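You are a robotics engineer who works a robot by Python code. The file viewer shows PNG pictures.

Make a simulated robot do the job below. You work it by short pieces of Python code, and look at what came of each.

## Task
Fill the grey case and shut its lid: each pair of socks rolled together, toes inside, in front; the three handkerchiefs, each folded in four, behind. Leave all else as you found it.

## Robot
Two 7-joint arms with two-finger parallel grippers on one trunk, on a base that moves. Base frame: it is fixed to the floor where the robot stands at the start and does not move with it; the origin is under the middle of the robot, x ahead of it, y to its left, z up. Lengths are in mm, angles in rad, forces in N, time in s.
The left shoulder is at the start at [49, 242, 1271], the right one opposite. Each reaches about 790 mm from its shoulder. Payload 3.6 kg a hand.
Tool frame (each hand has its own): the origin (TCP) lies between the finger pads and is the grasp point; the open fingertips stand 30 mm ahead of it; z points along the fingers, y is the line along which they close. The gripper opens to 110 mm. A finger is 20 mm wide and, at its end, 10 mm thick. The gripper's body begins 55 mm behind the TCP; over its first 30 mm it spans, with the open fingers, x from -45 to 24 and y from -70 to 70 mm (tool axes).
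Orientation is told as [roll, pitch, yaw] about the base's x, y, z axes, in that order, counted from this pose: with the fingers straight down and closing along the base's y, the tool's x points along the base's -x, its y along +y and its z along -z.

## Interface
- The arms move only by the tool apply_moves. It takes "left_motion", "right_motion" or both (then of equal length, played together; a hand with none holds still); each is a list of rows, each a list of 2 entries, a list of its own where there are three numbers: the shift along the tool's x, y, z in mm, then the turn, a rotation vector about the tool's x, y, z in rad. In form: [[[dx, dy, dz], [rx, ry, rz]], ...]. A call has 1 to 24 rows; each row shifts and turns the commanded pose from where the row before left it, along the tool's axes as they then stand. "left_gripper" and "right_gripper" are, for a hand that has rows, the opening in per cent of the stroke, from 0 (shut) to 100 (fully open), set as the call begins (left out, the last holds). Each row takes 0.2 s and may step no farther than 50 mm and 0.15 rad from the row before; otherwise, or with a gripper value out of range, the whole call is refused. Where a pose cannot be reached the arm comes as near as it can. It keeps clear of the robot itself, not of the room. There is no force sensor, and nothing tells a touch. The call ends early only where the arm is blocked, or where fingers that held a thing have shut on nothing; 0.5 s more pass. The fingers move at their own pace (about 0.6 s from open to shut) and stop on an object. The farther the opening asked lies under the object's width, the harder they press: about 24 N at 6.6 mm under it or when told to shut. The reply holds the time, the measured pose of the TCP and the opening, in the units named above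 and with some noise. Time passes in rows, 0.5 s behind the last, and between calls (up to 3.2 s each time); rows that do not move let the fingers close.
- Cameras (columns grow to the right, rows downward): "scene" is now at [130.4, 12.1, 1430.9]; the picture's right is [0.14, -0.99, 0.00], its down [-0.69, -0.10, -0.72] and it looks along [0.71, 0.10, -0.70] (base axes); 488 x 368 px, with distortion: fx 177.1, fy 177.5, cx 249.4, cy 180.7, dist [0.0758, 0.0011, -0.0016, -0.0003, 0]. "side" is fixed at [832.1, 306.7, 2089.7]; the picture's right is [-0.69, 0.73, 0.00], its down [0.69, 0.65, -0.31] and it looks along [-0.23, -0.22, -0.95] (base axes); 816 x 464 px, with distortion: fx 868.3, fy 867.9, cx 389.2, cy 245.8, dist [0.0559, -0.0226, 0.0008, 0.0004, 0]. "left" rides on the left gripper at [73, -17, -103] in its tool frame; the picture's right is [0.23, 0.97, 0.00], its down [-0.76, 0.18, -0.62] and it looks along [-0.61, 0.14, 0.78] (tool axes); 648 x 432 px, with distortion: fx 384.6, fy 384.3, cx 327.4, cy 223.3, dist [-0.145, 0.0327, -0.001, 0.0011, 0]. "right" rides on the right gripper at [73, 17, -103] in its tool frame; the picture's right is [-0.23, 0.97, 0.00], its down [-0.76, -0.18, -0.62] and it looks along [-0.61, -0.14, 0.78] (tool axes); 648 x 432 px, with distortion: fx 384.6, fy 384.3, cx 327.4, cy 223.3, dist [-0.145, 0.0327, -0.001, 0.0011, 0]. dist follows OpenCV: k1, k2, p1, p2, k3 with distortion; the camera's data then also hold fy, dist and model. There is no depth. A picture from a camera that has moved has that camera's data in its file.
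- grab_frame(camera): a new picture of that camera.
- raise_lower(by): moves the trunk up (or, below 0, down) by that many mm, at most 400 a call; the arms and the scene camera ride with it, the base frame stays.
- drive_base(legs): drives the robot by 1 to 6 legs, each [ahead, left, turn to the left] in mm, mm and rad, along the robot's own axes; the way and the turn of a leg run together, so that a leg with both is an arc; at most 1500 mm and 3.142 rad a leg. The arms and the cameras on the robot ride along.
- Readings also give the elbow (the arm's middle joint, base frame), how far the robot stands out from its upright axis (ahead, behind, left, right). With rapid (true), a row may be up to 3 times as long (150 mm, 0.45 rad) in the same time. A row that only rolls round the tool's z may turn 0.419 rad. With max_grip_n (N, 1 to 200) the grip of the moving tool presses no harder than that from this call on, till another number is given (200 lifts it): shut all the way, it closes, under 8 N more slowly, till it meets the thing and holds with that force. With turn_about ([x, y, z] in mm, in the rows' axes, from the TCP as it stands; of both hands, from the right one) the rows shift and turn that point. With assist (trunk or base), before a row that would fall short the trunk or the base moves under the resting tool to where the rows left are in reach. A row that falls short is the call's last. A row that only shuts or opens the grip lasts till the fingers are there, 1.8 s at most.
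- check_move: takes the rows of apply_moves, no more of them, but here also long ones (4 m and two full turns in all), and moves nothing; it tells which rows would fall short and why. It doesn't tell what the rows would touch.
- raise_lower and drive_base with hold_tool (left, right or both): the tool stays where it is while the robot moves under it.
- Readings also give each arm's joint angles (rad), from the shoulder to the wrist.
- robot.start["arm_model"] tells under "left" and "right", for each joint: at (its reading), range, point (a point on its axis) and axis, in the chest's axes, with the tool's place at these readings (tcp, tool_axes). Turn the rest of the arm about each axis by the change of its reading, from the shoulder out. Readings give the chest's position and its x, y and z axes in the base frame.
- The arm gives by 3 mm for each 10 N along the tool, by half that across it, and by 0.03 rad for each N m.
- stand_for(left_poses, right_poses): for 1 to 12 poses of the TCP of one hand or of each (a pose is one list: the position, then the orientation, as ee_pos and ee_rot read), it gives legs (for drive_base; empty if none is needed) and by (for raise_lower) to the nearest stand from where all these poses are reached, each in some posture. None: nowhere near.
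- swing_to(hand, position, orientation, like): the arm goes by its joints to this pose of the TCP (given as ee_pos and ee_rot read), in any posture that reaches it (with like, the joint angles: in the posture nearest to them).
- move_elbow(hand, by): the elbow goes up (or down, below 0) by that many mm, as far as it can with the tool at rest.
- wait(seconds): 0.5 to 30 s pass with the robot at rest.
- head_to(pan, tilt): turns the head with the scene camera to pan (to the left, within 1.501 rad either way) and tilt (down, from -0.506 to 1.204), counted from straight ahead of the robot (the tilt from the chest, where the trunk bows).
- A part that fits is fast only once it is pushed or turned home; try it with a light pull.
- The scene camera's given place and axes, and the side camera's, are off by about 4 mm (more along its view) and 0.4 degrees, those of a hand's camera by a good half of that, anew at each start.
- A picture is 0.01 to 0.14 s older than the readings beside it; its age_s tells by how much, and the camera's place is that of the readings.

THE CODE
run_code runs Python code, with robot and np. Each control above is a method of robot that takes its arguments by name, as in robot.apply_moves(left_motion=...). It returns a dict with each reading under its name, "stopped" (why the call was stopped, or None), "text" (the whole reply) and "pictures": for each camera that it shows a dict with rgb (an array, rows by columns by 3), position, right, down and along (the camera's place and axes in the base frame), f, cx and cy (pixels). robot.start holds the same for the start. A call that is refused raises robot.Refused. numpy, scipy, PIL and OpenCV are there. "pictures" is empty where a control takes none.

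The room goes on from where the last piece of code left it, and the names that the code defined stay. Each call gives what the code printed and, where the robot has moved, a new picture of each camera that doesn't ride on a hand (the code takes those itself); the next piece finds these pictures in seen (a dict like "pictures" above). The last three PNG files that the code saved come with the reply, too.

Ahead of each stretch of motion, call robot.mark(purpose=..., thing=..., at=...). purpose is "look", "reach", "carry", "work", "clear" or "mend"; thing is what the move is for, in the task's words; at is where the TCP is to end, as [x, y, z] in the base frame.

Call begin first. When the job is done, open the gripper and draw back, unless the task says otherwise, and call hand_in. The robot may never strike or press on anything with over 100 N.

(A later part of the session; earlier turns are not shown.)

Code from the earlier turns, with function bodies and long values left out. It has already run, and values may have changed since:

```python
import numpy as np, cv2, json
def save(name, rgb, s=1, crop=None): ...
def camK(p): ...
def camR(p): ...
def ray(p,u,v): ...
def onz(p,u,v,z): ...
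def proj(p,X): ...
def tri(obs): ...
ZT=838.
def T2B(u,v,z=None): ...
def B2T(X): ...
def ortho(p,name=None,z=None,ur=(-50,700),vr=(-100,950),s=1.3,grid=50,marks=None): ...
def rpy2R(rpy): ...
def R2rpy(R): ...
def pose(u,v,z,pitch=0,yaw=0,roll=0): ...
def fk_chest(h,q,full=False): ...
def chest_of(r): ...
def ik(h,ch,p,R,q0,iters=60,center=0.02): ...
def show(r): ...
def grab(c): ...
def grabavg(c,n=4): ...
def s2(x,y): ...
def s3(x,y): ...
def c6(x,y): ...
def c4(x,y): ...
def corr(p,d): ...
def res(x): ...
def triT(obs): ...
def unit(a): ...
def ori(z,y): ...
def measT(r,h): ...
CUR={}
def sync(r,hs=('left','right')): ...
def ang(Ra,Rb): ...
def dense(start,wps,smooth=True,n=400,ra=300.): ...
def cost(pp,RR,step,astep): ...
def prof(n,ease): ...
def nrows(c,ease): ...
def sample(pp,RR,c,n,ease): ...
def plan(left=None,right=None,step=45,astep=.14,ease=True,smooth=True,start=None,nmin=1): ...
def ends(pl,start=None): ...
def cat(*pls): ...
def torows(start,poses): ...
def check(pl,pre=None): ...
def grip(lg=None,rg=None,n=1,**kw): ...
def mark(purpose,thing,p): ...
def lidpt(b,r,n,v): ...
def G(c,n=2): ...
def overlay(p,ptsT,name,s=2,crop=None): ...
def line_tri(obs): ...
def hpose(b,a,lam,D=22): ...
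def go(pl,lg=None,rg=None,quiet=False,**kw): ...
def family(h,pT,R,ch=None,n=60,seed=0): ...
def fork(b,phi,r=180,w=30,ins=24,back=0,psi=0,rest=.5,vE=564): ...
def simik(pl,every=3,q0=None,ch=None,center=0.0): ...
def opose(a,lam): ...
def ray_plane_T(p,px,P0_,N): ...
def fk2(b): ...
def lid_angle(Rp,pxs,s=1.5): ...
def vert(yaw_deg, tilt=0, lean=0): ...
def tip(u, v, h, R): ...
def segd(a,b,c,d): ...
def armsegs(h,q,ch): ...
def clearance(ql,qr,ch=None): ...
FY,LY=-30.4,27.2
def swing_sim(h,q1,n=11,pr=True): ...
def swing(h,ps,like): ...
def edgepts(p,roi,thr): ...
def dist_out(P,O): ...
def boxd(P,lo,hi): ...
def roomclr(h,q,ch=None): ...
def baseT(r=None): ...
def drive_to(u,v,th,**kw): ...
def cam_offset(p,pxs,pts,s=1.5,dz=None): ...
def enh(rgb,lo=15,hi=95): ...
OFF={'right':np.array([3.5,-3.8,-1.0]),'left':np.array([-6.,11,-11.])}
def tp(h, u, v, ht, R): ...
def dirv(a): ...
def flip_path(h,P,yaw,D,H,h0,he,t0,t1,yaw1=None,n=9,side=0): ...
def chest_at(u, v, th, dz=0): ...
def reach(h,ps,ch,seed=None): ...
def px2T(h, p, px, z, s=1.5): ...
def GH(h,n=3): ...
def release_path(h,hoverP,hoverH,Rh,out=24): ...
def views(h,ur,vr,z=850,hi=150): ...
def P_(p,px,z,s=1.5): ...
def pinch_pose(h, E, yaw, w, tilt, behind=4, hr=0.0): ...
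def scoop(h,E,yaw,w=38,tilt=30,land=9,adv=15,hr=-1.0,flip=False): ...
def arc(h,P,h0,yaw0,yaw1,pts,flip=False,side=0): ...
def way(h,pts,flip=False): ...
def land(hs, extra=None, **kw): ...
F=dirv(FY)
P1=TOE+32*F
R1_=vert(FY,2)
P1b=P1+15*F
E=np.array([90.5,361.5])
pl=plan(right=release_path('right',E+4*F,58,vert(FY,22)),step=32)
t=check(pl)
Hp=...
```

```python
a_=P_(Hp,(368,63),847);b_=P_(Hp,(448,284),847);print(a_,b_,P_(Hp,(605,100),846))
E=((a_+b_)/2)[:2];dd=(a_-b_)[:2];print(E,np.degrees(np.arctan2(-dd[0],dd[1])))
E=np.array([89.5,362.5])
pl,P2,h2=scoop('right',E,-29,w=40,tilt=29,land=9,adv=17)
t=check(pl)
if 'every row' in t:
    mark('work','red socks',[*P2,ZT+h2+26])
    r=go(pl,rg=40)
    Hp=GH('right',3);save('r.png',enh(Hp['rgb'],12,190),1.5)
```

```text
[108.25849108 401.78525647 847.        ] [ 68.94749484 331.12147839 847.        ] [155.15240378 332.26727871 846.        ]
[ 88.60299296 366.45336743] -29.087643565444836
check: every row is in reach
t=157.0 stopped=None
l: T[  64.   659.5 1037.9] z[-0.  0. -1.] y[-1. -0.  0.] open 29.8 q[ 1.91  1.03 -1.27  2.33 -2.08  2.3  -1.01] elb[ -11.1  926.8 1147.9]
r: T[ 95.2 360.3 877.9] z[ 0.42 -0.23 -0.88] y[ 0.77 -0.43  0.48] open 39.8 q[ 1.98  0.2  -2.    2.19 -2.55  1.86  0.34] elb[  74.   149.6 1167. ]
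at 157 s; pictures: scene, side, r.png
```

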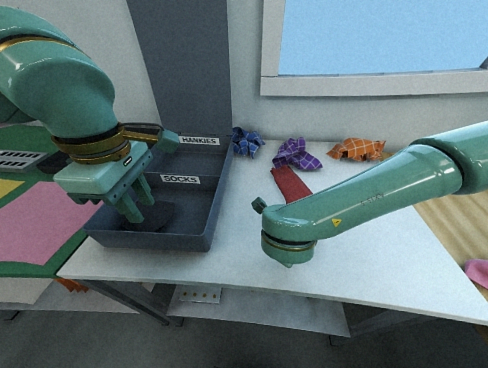

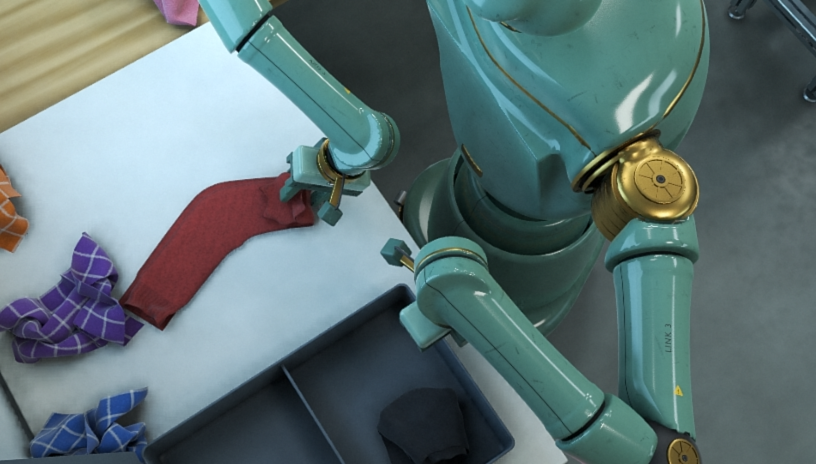

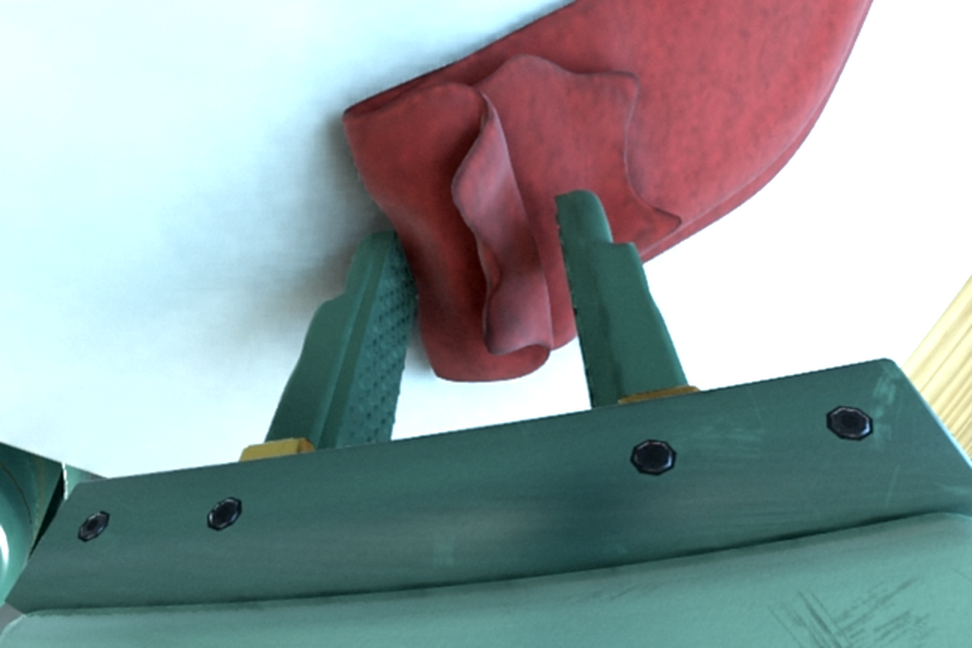

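```python
P2b=P2+6*dirv(-29);h2b=h2-3
r=go({'right':[tp('right',*P2b,h2b,vert(-29,29))]*3},rg=0)
Hp=GH('right',3);save('r.png',enh(Hp['rgb'],12,190),1.5)
```

```text
t=157.9 stopped=None
l: T[  63.9  659.5 1038. ] z[-0.  0. -1.] y[-1. -0.  0.] open 29.8 q[ 1.91  1.03 -1.27  2.33 -2.08  2.3  -1.01] elb[ -11.1  926.8 1147.9]
r: T[100.5 357.7 874.8] z[ 0.42 -0.23 -0.88] y[ 0.77 -0.43  0.48] open 5.2 q[ 1.98  0.21 -2.01  2.18 -2.56  1.84  0.33] elb[  74.   145.5 1165.1]
at 159 s; pictures: scene, side, r.png
```

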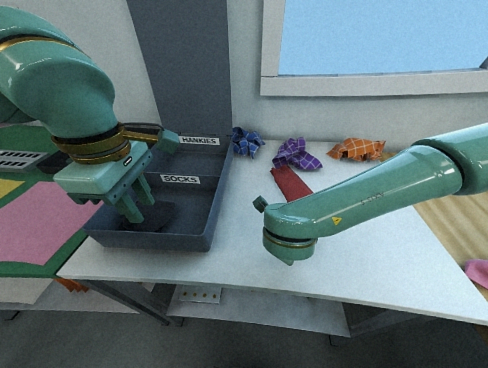

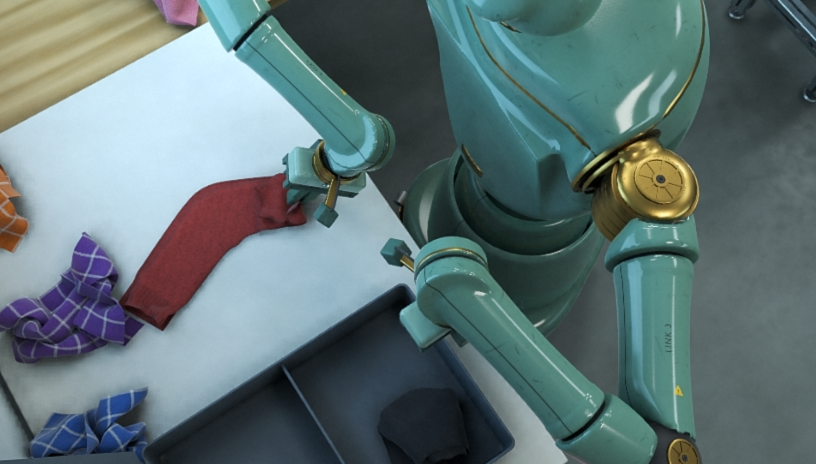

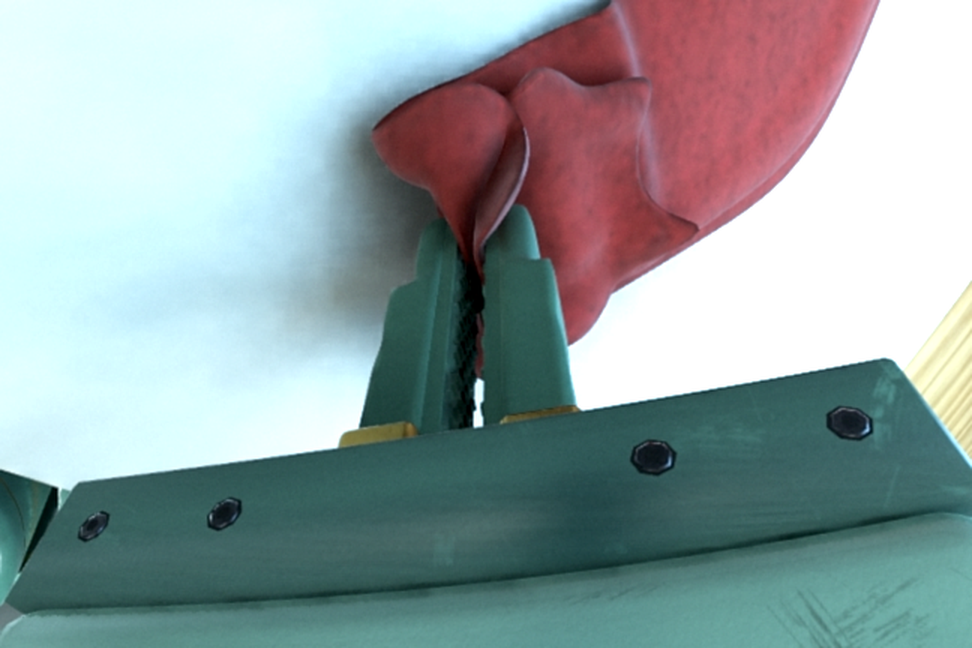

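```python
pts=[(-2,26,20),(3,46,5),(18,59,-12),(40,56,-28),(59,42,-40),(69,26,-48)]
A=arc('right',P2b,h2b,-29,-28,pts)
pl=plan(right=A,step=24);t=check(pl)
if 'every row' in t:
    mark('work','red socks',[*(P2b+69*F),ZT+46])
    n=len(pl['right']);k=int(np.argmin([np.linalg.norm(p[0]-A[3][0]) for p in pl['right']]))+1
    r=go({'right':pl['right'][:k]});rest={'right':pl['right'][k:]}
    Hp=GH('right',3);save('r.png',enh(Hp['rgb'],12,190),1.5)
    Sc=G('scene',5);save('c.png',enh(Sc['rgb'],10,200),6,(250,170,350,270))
```

```text
check: every row is in reach
t=161.1 stopped=None
l: T[  64.1  659.4 1038. ] z[-0.  0. -1.] y[-1. -0.  0.] open 29.8 q[ 1.91  1.03 -1.27  2.33 -2.08  2.3  -1.01] elb[ -11.1  926.8 1147.9]
r: T[162.4 324.2 921.1] z[-0.43  0.23 -0.87] y[ 0.77 -0.41 -0.48] open 4.9 q[ 1.81  0.48 -1.7   1.48 -1.62  1.86 -0.76] elb[  52.4   65.9 1121.1]
at 161 s; pictures: scene, side, r.png, c.png
```

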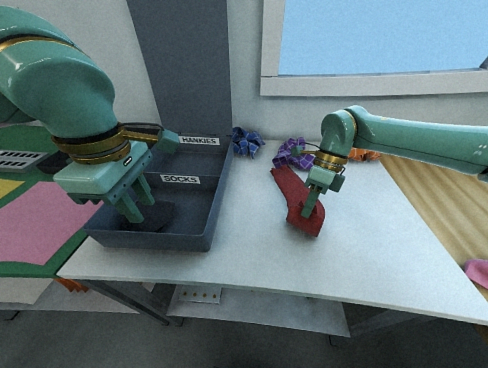

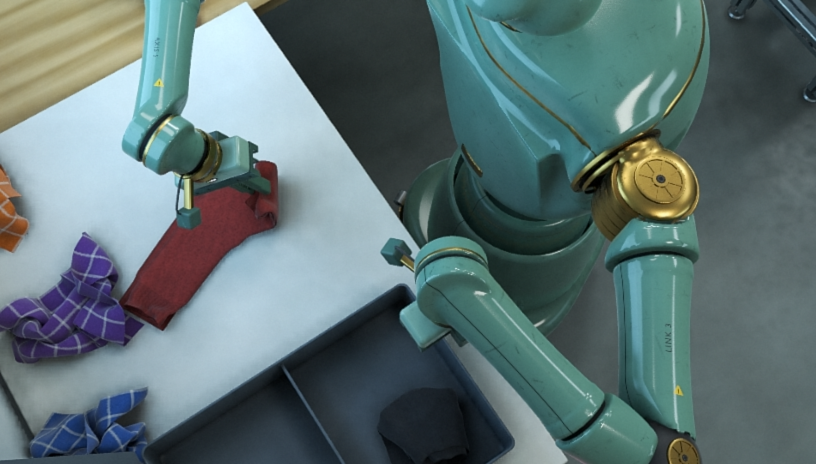

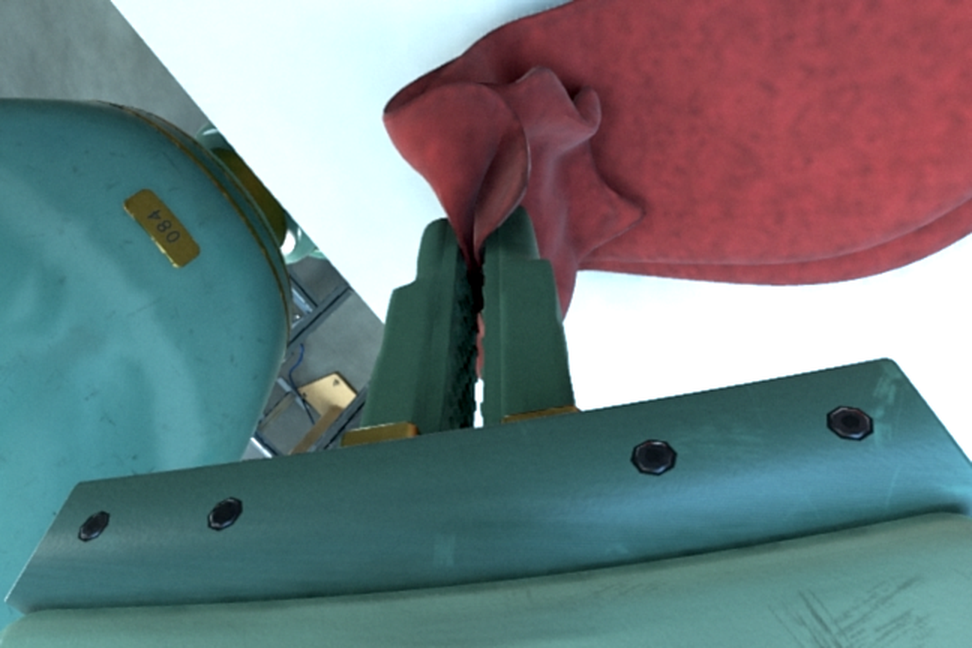

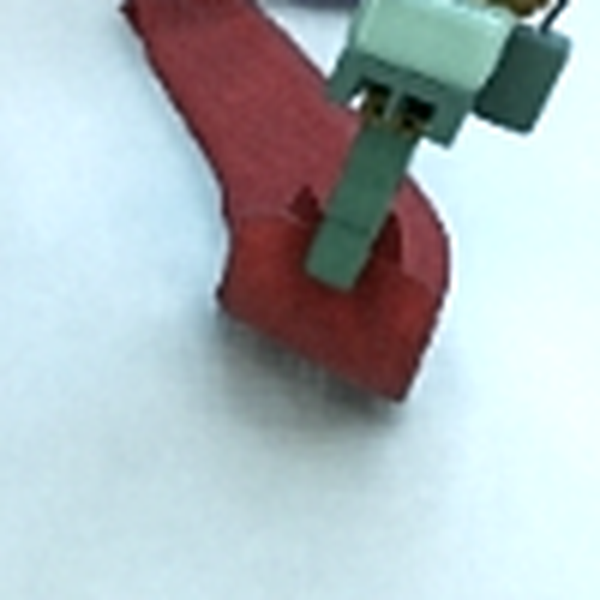

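```python
for nm,px,z in [('rh',(644,212),845),('notch',(592,160),850),('lh',(592,95),848),('tail touch R',(582,268),842)]:
    X=P_(Hp,px,z);print(nm,X.round(1),'x=',((X[:2]-E)@F).round(1))
print('hand x',(CUR['right'][0][:2]+30*CUR['right'][1][:2,2]+OFF['right'][:2]-E)@F)
Ss=G('side',6);save('o.png',enh(Ss['rgb'],12,150),7,(200,130,310,250))
```

```text
rh [164.9 300.9 845. ] x= 96.2
notch [162.8 324.7 850. ] x= 82.4
lh [173.7 340.6 848. ] x= 83.7
tail touch R [129.1 290.1 842. ] x= 70.8
hand x 72.93989122691879
at 161 s; pictures: o.png
```

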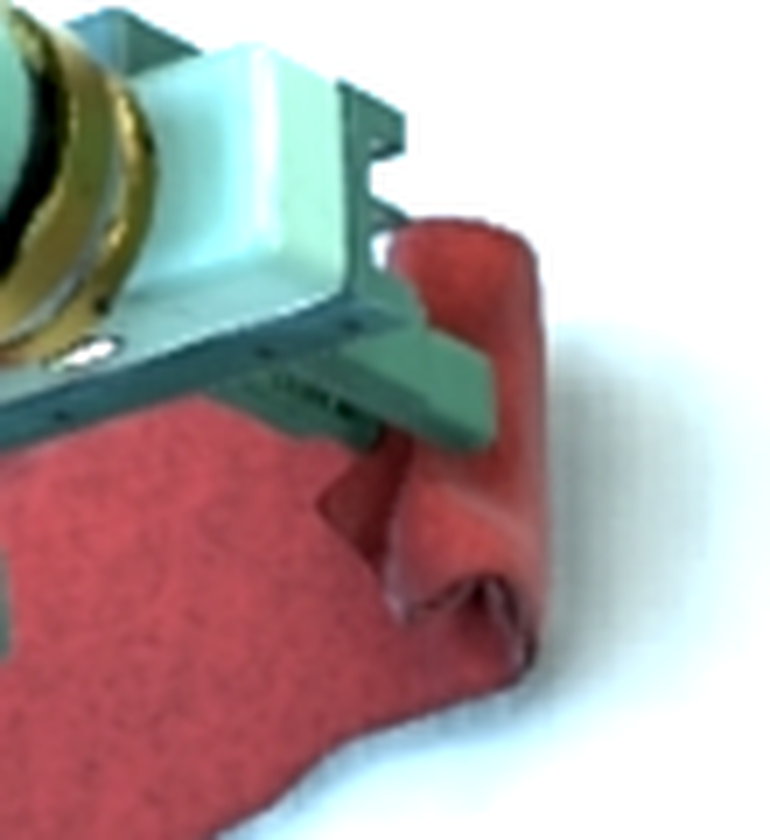

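```python
A=arc('right',P2b,h2b,-28.3,-27.5,[(62,56,-35),(81,49,-42),(84,37,-46),(77,25,-48)])
pl=plan(right=A,step=24);t=check(pl)
if 'every row' in t:
    r=go(pl)
    Ss,Hp=views('right',(40,300),(230,450),z=848,hi=170)
```

```text
check: every row is in reach
t=162.7 stopped=None
l: T[  64.   659.3 1038.1] z[-0.  0. -1.] y[-1. -0.  0.] open 29.8 q[ 1.91  1.03 -1.27  2.33 -2.08  2.3  -1.01] elb[ -11.1  926.8 1147.9]
r: T[201.3 304.4 884.2] z[-0.66  0.34 -0.67] y[ 0.59 -0.31 -0.74] open 4.8 q[ 1.71  0.28 -1.85  0.88 -1.52  2.22 -1.38] elb[  72.2  123.5 1087.1]
at 163 s; pictures: scene, side, o.png, r.png
```

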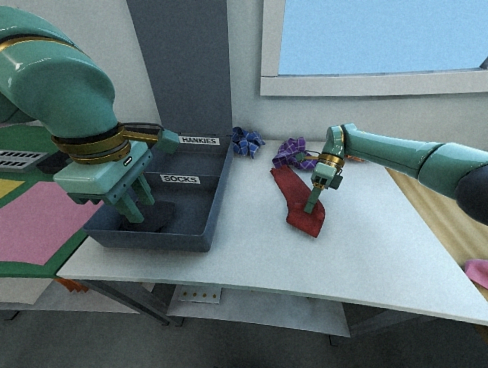

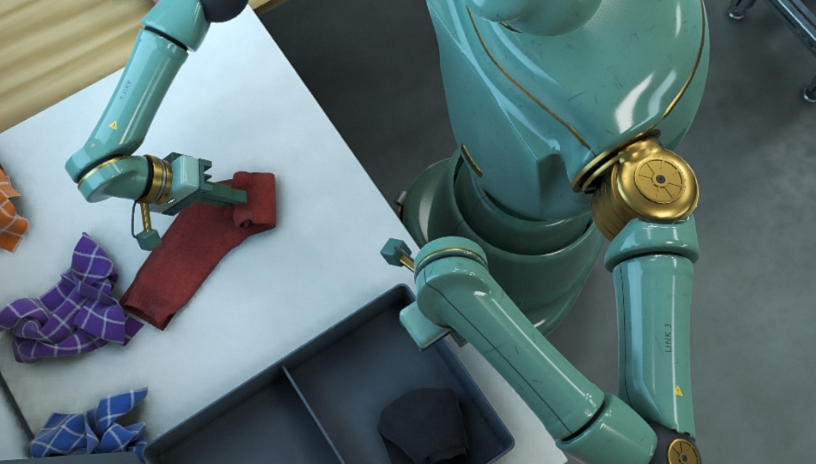

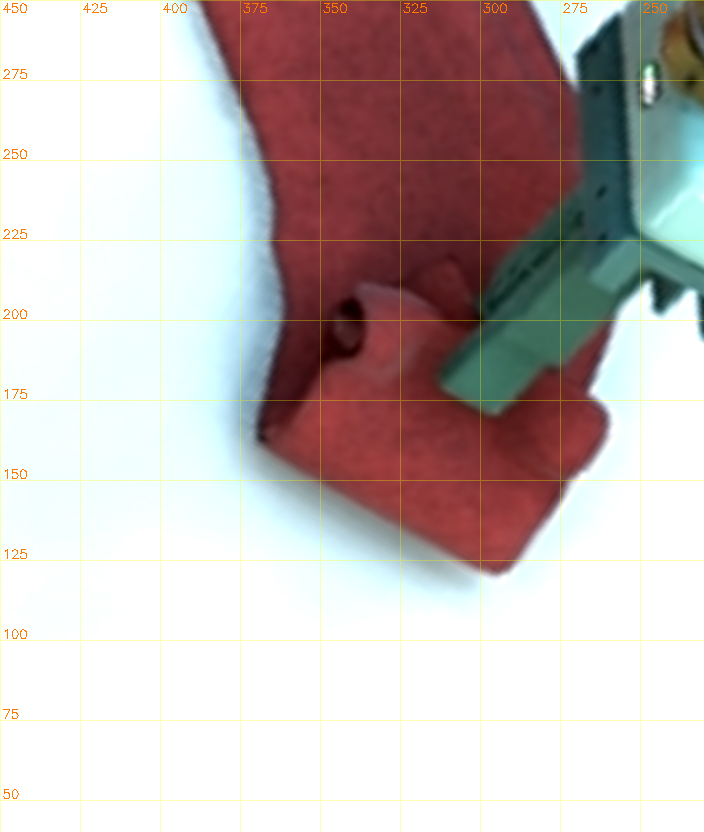

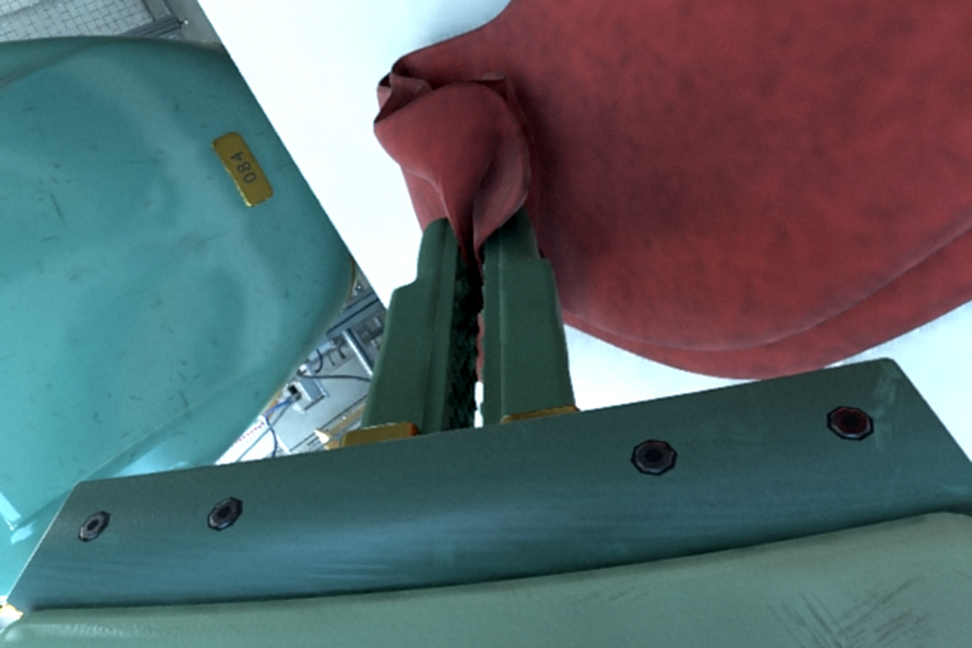

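```python
E=np.array([142.,332.])
pl=plan(right=release_path('right',E+6*F,62,vert(-29,22)),step=32)
t=check(pl)
if 'every row' in t:
    mark('work','red socks',[*(E+6*F),ZT+88])
    r=go(pl,rg=20)
    Ss,Hp=views('right',(40,300),(230,450),z=850,hi=170)
```

```text
check: every row is in reach
t=165.4 stopped=None
l: T[  64.   659.2 1038. ] z[-0.  0. -1.] y[-1. -0.  0.] open 29.8 q[ 1.91  1.03 -1.27  2.33 -2.08  2.3  -1.01] elb[ -11.1  926.8 1147.9]
r: T[133.4 337.3 929.6] z[ 0.33 -0.18 -0.93] y[ 0.81 -0.45  0.38] open 19.8 q[ 2.07  0.38 -1.89  2.12 -2.33  1.77  0.08] elb[  55.4   95.6 1192.1]
at 165 s; pictures: scene, side, o.png, r.png
```

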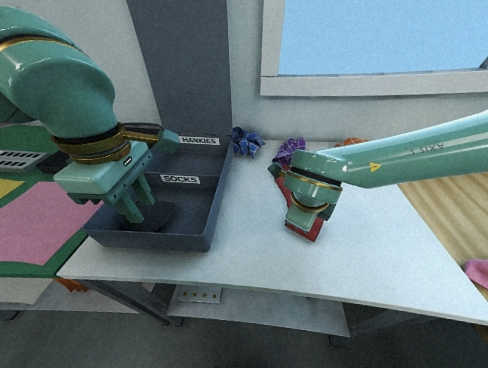

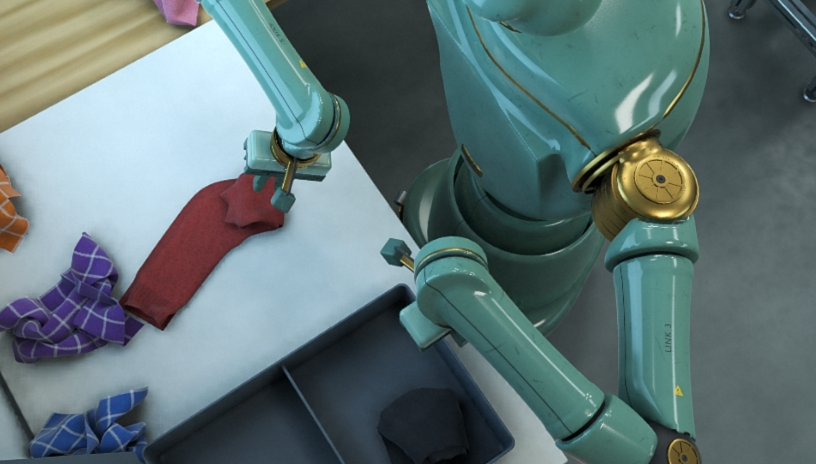

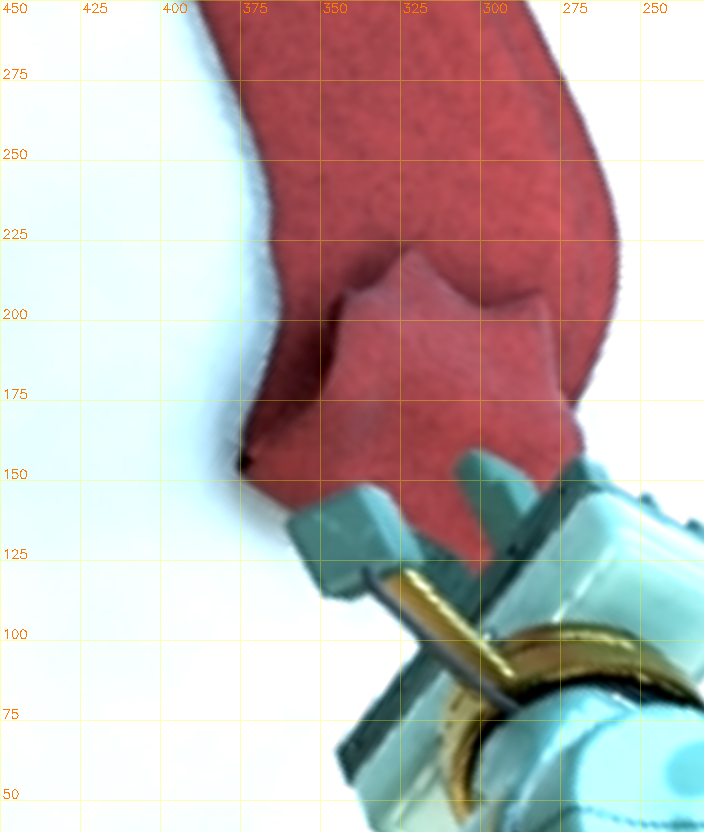

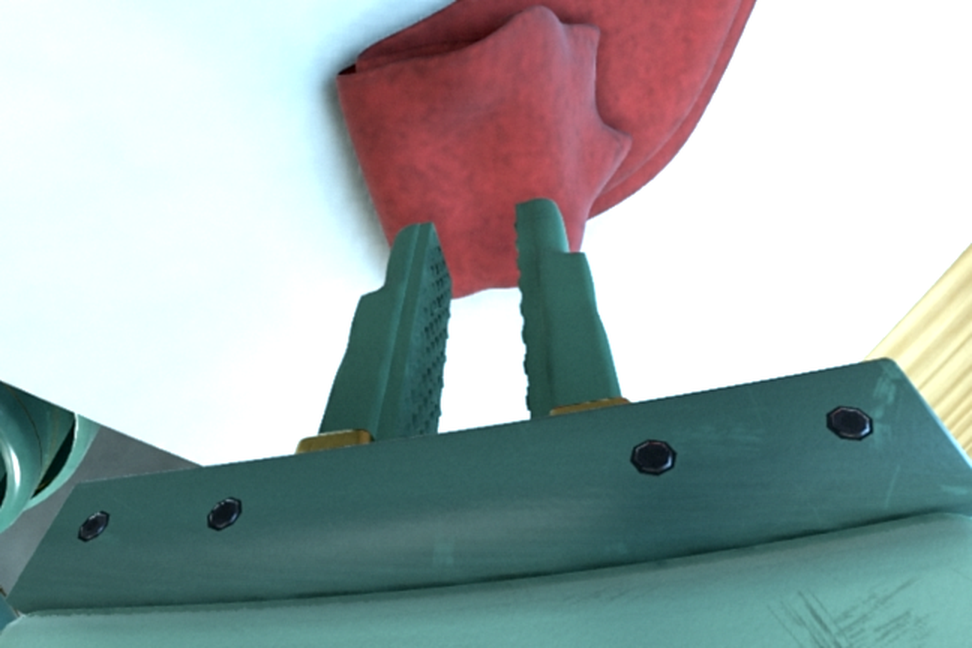

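```python
a_=P_(Hp,(339,76),849);b_=P_(Hp,(425,296),849);print(a_,b_)
for px,z in [((630,140),846),((597,90),848),((597,28),848),((540,8),858)]:print(P_(Hp,px,z).round())
E=np.array([135.,336.])
pl,P3,h3=scoop('right',E,-29,w=48,tilt=30,land=9,adv=18)
t=check(pl)
if 'every row' in t:
    mark('work','red socks',[*P3,ZT+h3+26])
    r=go(pl,rg=48)
    Hp=GH('right',3);save('r.png',enh(Hp['rgb'],12,190),1.5)
```

```text
[151.45609695 374.45131737 849.        ] [113.19893218 301.70510919 849.        ]
[209. 280. 846.]
[209. 306. 848.]
[222. 323. 848.]
[208. 346. 858.]
check: every row is in reach
t=166.7 stopped=None
l: T[  64.   659.3 1038. ] z[-0.  0. -1.] y[-1. -0.  0.] open 29.8 q[ 1.91  1.03 -1.27  2.33 -2.08  2.3  -1.01] elb[ -11.1  926.8 1147.9]
r: T[144.5 331.5 880. ] z[ 0.44 -0.24 -0.87] y[ 0.76 -0.42  0.5 ] open 47.8 q[ 2.01  0.3  -2.04  2.1  -2.54  1.75  0.22] elb[  66.4  117.  1172.1]
at 167 s; pictures: scene, side, r.png
```

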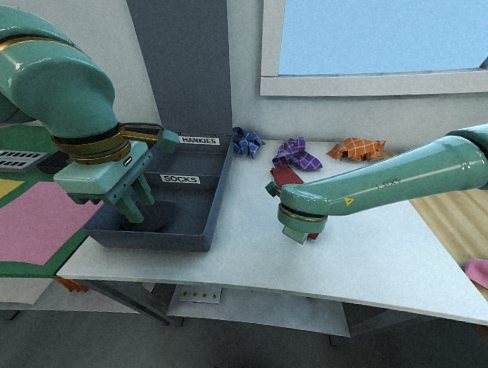

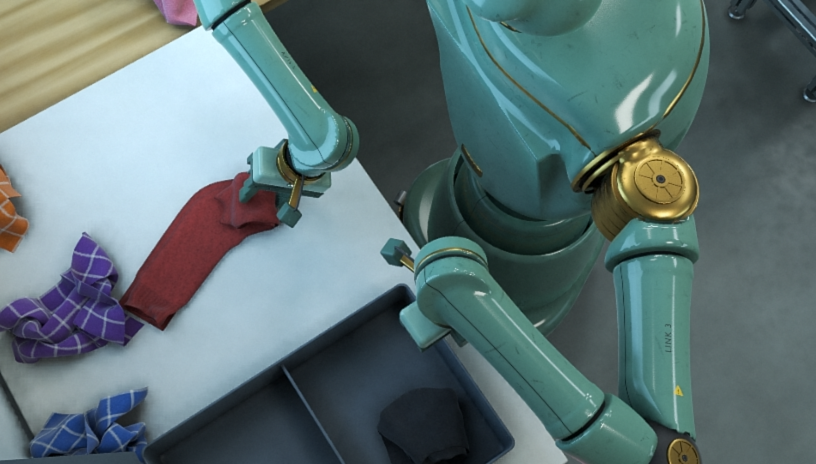

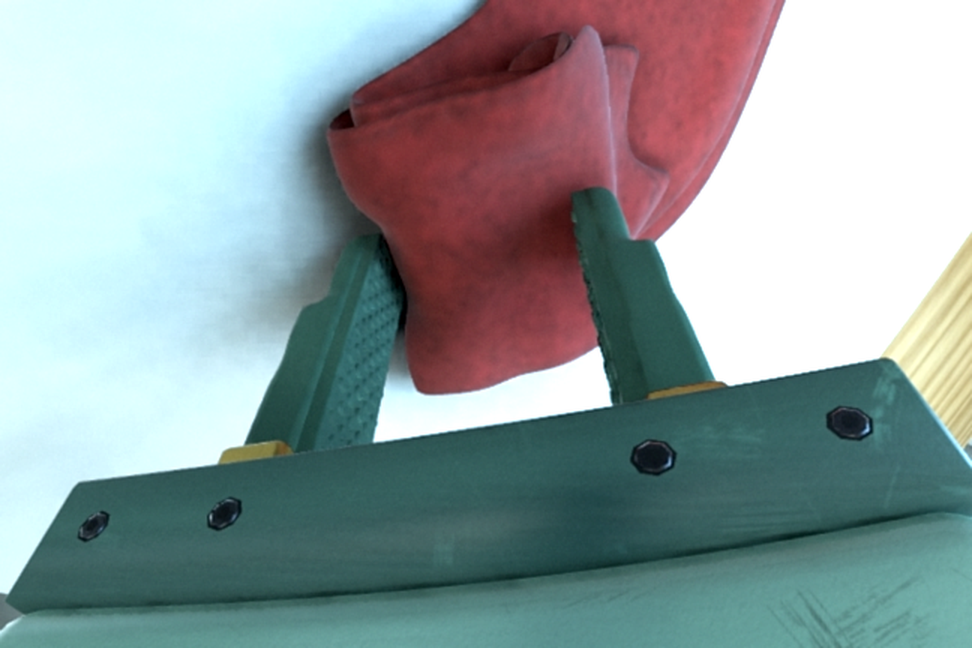

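```python
P3b=P3+5*dirv(-29);h3b=h3-4
r=go({'right':[tp('right',*P3b,h3b,vert(-29,30))]*3},rg=0)
Hp=GH('right',3);save('r.png',enh(Hp['rgb'],12,190),1.5);print(P3b,h3b)
```

```text
t=167.8 stopped=None
l: T[  64.   659.4 1038. ] z[-0.  0. -1.] y[-1. -0.  0.] open 29.8 q[ 1.91  1.03 -1.27  2.33 -2.08  2.3  -1.01] elb[ -11.1  926.8 1147.9]
r: T[149.  329.5 875.8] z[ 0.44 -0.24 -0.87] y[ 0.76 -0.42  0.5 ] open 7.6 q[ 2.    0.31 -2.05  2.09 -2.55  1.74  0.21] elb[  66.   114.7 1169.2]
[165.42330514 319.13608659] 10.499999999999998
at 170 s; pictures: scene, side, r.png
```

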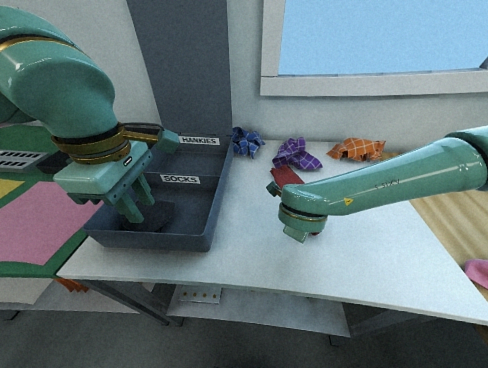

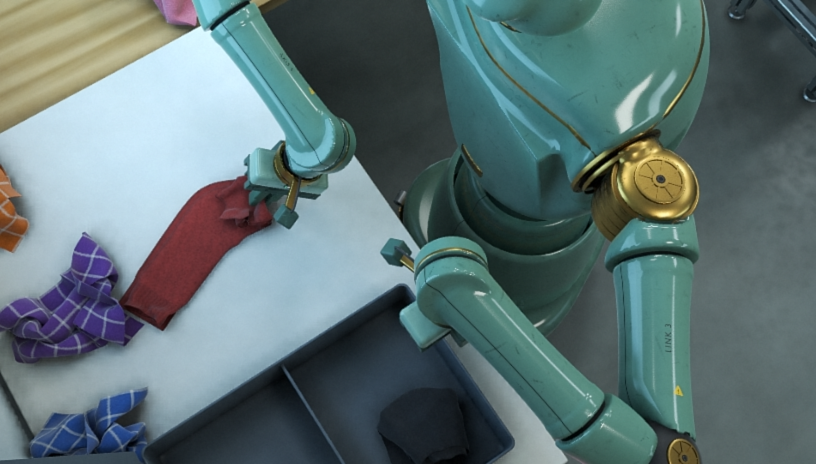

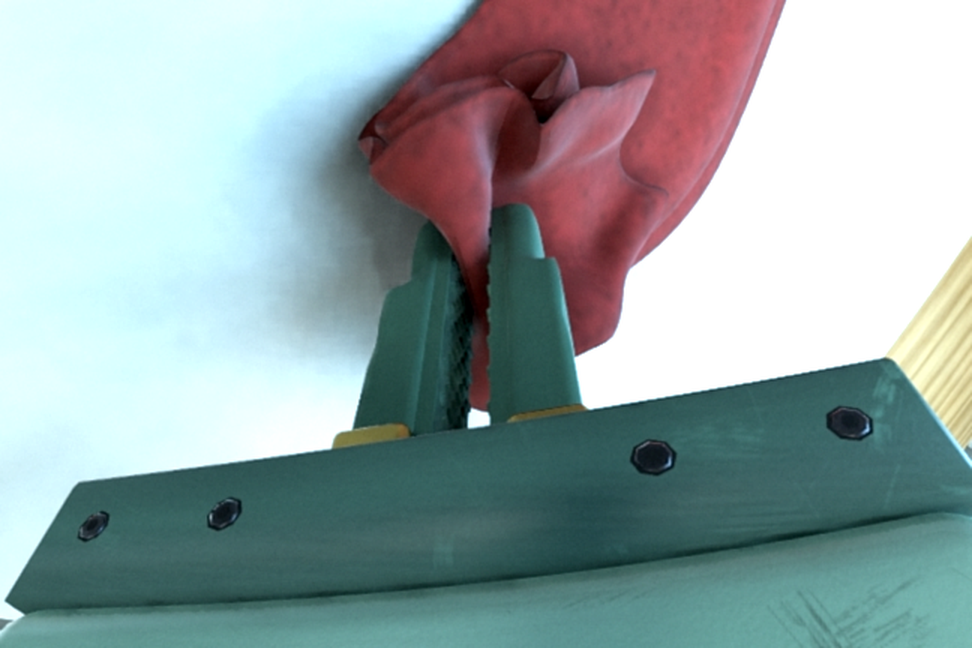

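```python
A=way('right',[(152,321,26,-29,23),(116,324,42,-29,10),(100,326,59,-26,-3),(113,322,67,-20,-17),(138,316,63,-11,-31),(160,314,54,-5,-41)])
pl=plan(right=A,step=28);t=check(pl)
if 'every row' in t:
    mark('work','red socks',[175,315,ZT+48])
    r=go(pl)
    Ss,Hp=views('right',(40,380),(210,450),z=848,hi=170)
```

```text
check: every row is in reach
t=172.5 stopped=None
l: T[  64.   659.  1038.1] z[-0.  0. -1.] y[-1. -0.  0.] open 29.8 q[ 1.91  1.03 -1.27  2.33 -2.08  2.3  -1.01] elb[ -11.1  926.8 1147.9]
r: T[175.8 315.9 916. ] z[-0.65  0.06 -0.76] y[ 0.75 -0.07 -0.65] open 7.0 q[ 1.88  0.23 -1.98  1.09 -1.57  2.22 -1.55] elb[  75.8  137.8 1136. ]
at 173 s; pictures: scene, side, o.png, r.png
```

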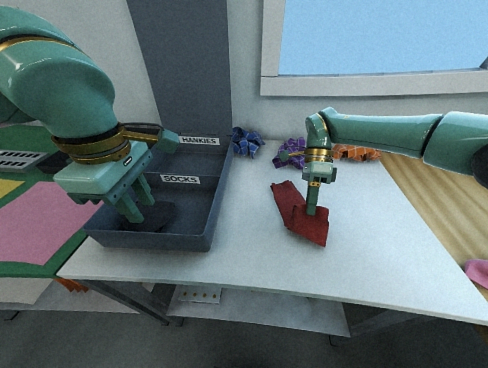

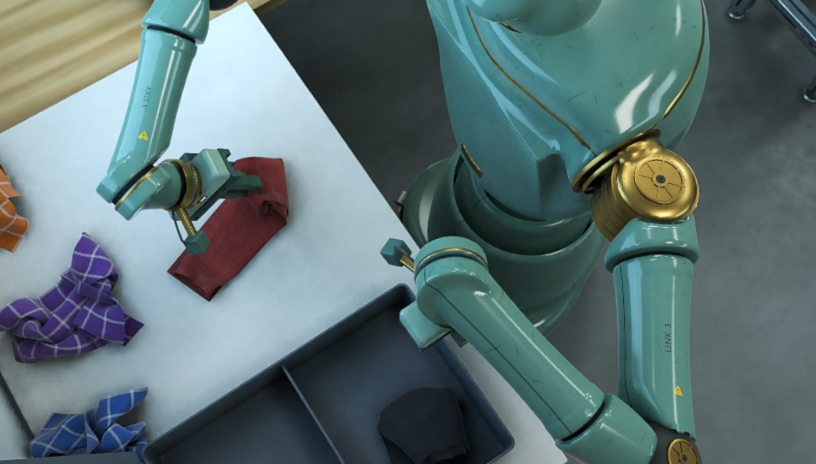

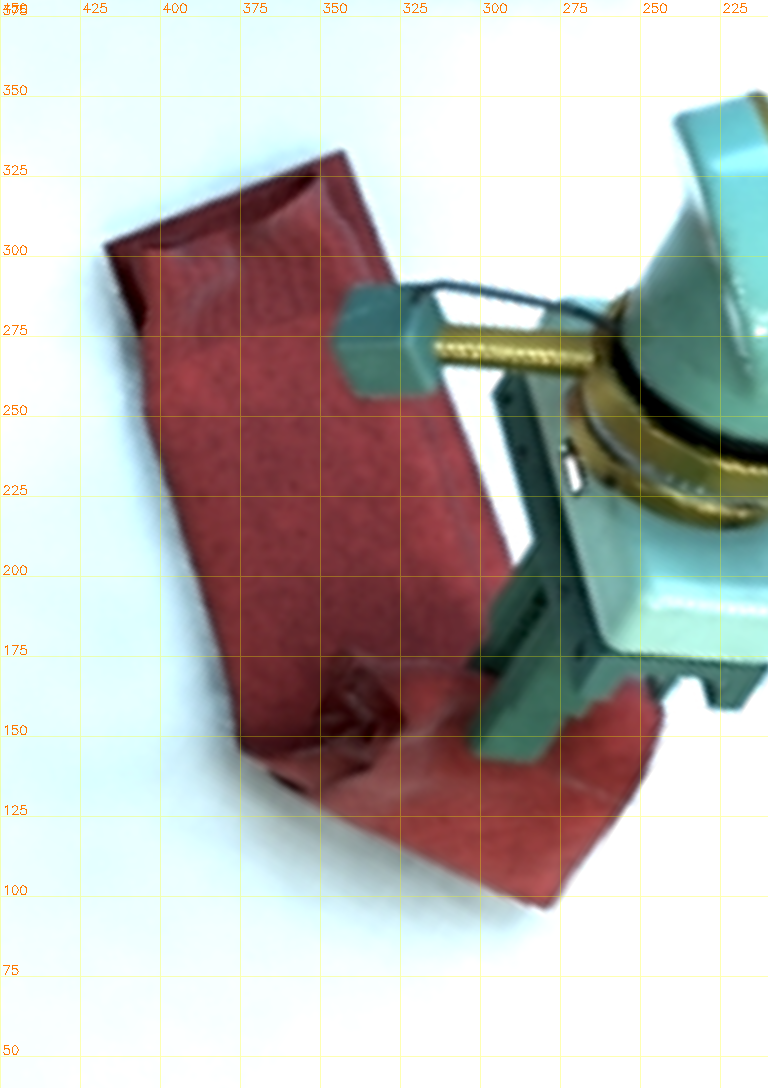

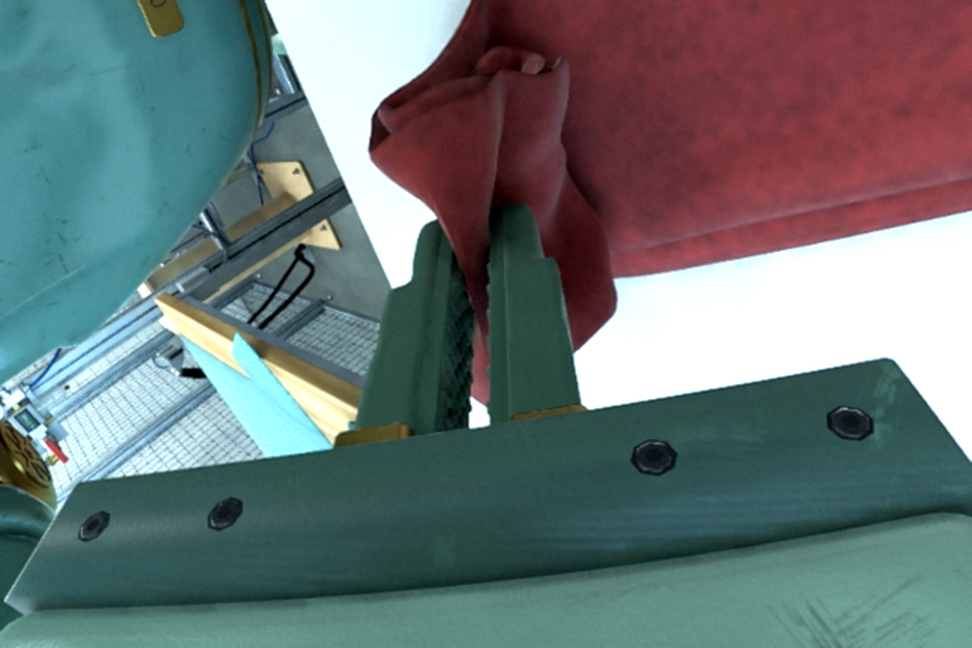

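```python
A=way('right',[(180,319,48,-3,-45),(184,322,37,-2,-47),(178,323,27,-2,-48)])
pl=plan(right=A,step=22);t=check(pl)
if 'every row' in t:
    r=go(pl)
    Ss,Hp=views('right',(40,380),(210,450),z=853,hi=170)
```

```text
check: every row is in reach
t=173.8 stopped=None
l: T[  64.1  659.4 1038. ] z[-0.  0. -1.] y[-1. -0.  0.] open 29.8 q[ 1.91  1.03 -1.27  2.33 -2.08  2.3  -1.01] elb[ -11.1  926.8 1147.9]
r: T[197.  325.3 887.1] z[-0.74  0.02 -0.67] y[ 0.67 -0.02 -0.74] open 7.0 q[ 1.79 -0.03 -2.22  0.61 -1.63  2.56 -2.08] elb[  81.7  215.2 1100.1]
at 174 s; pictures: scene, side, o.png, r.png
```

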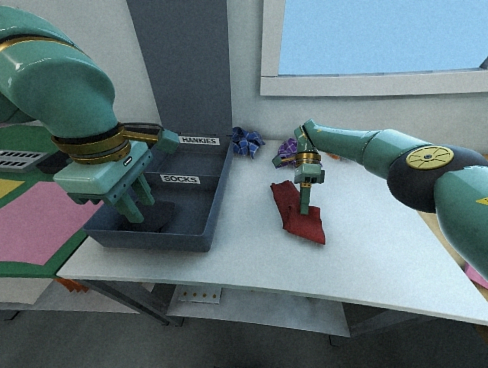

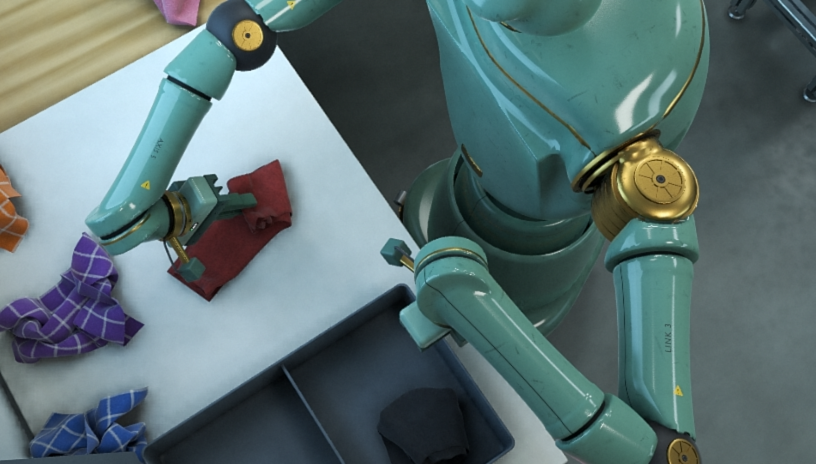

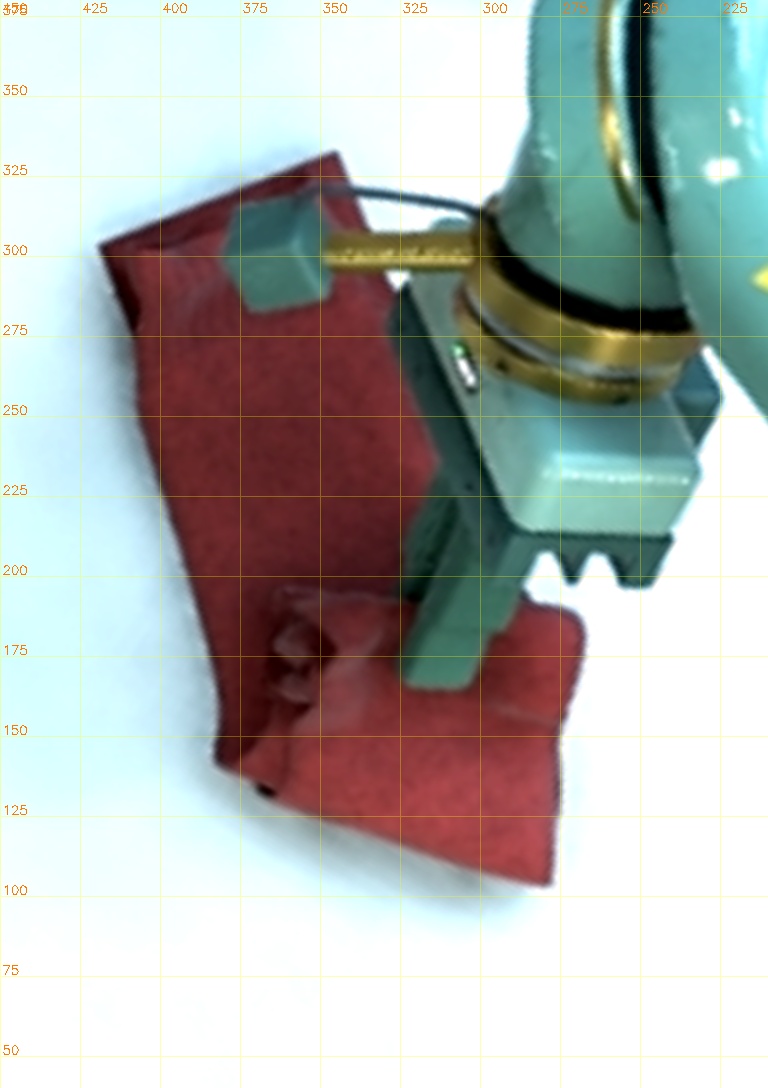

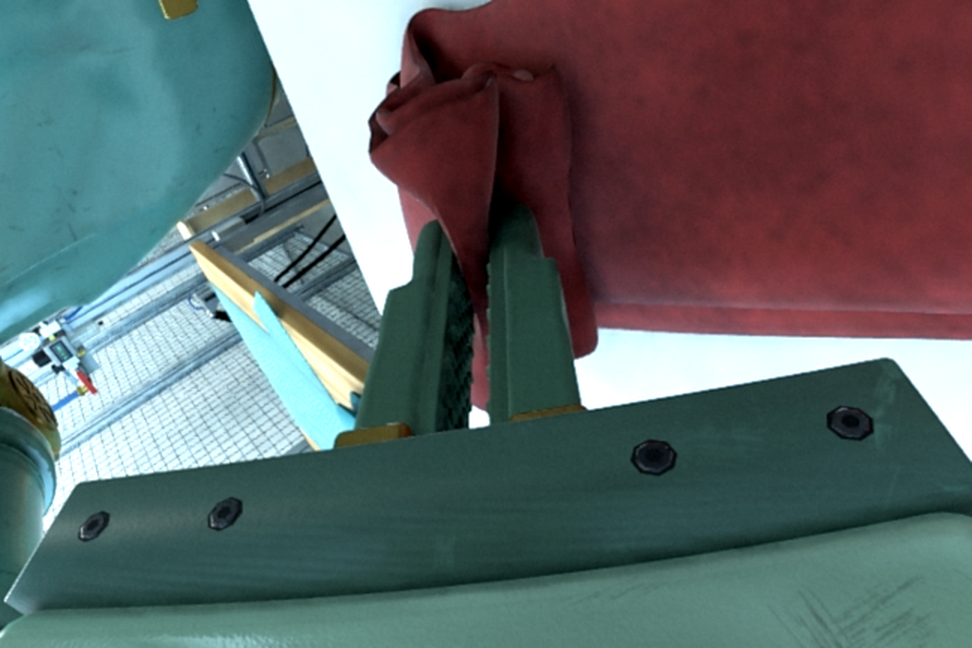

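```python
E=np.array([120.,330.])
p,R=CUR['right']
A=[tp('right',186,323,38,vert(-2,-41)),tp('right',186,324,58,vert(-4,-22)),tp('right',*(E+[14,0]),68,vert(-8,20))]
pl=plan(right=A,step=32)
t=check(pl)
if 'every row' in t:
    mark('work','red socks',[*(E+[14,0]),ZT+95])
    r=go(pl,rg=22)
    Ss,Hp=views('right',(40,380),(210,450),z=853,hi=170)
```

```text
check: every row is in reach
t=176.3 stopped=None
l: T[  64.   659.2 1038. ] z[-0.  0. -1.] y[-1. -0.  0.] open 29.8 q[ 1.91  1.03 -1.27  2.33 -2.08  2.3  -1.01] elb[ -11.1  926.8 1147.9]
r: T[120.1 334.5 935.4] z[ 0.34 -0.05 -0.94] y[ 0.93 -0.13  0.34] open 22.0 q[ 2.09  0.48 -1.88  2.22 -2.3   1.63 -0.2 ] elb[  42.1   65.5 1193.9]
at 176 s; pictures: scene, side, o.png, r.png
```

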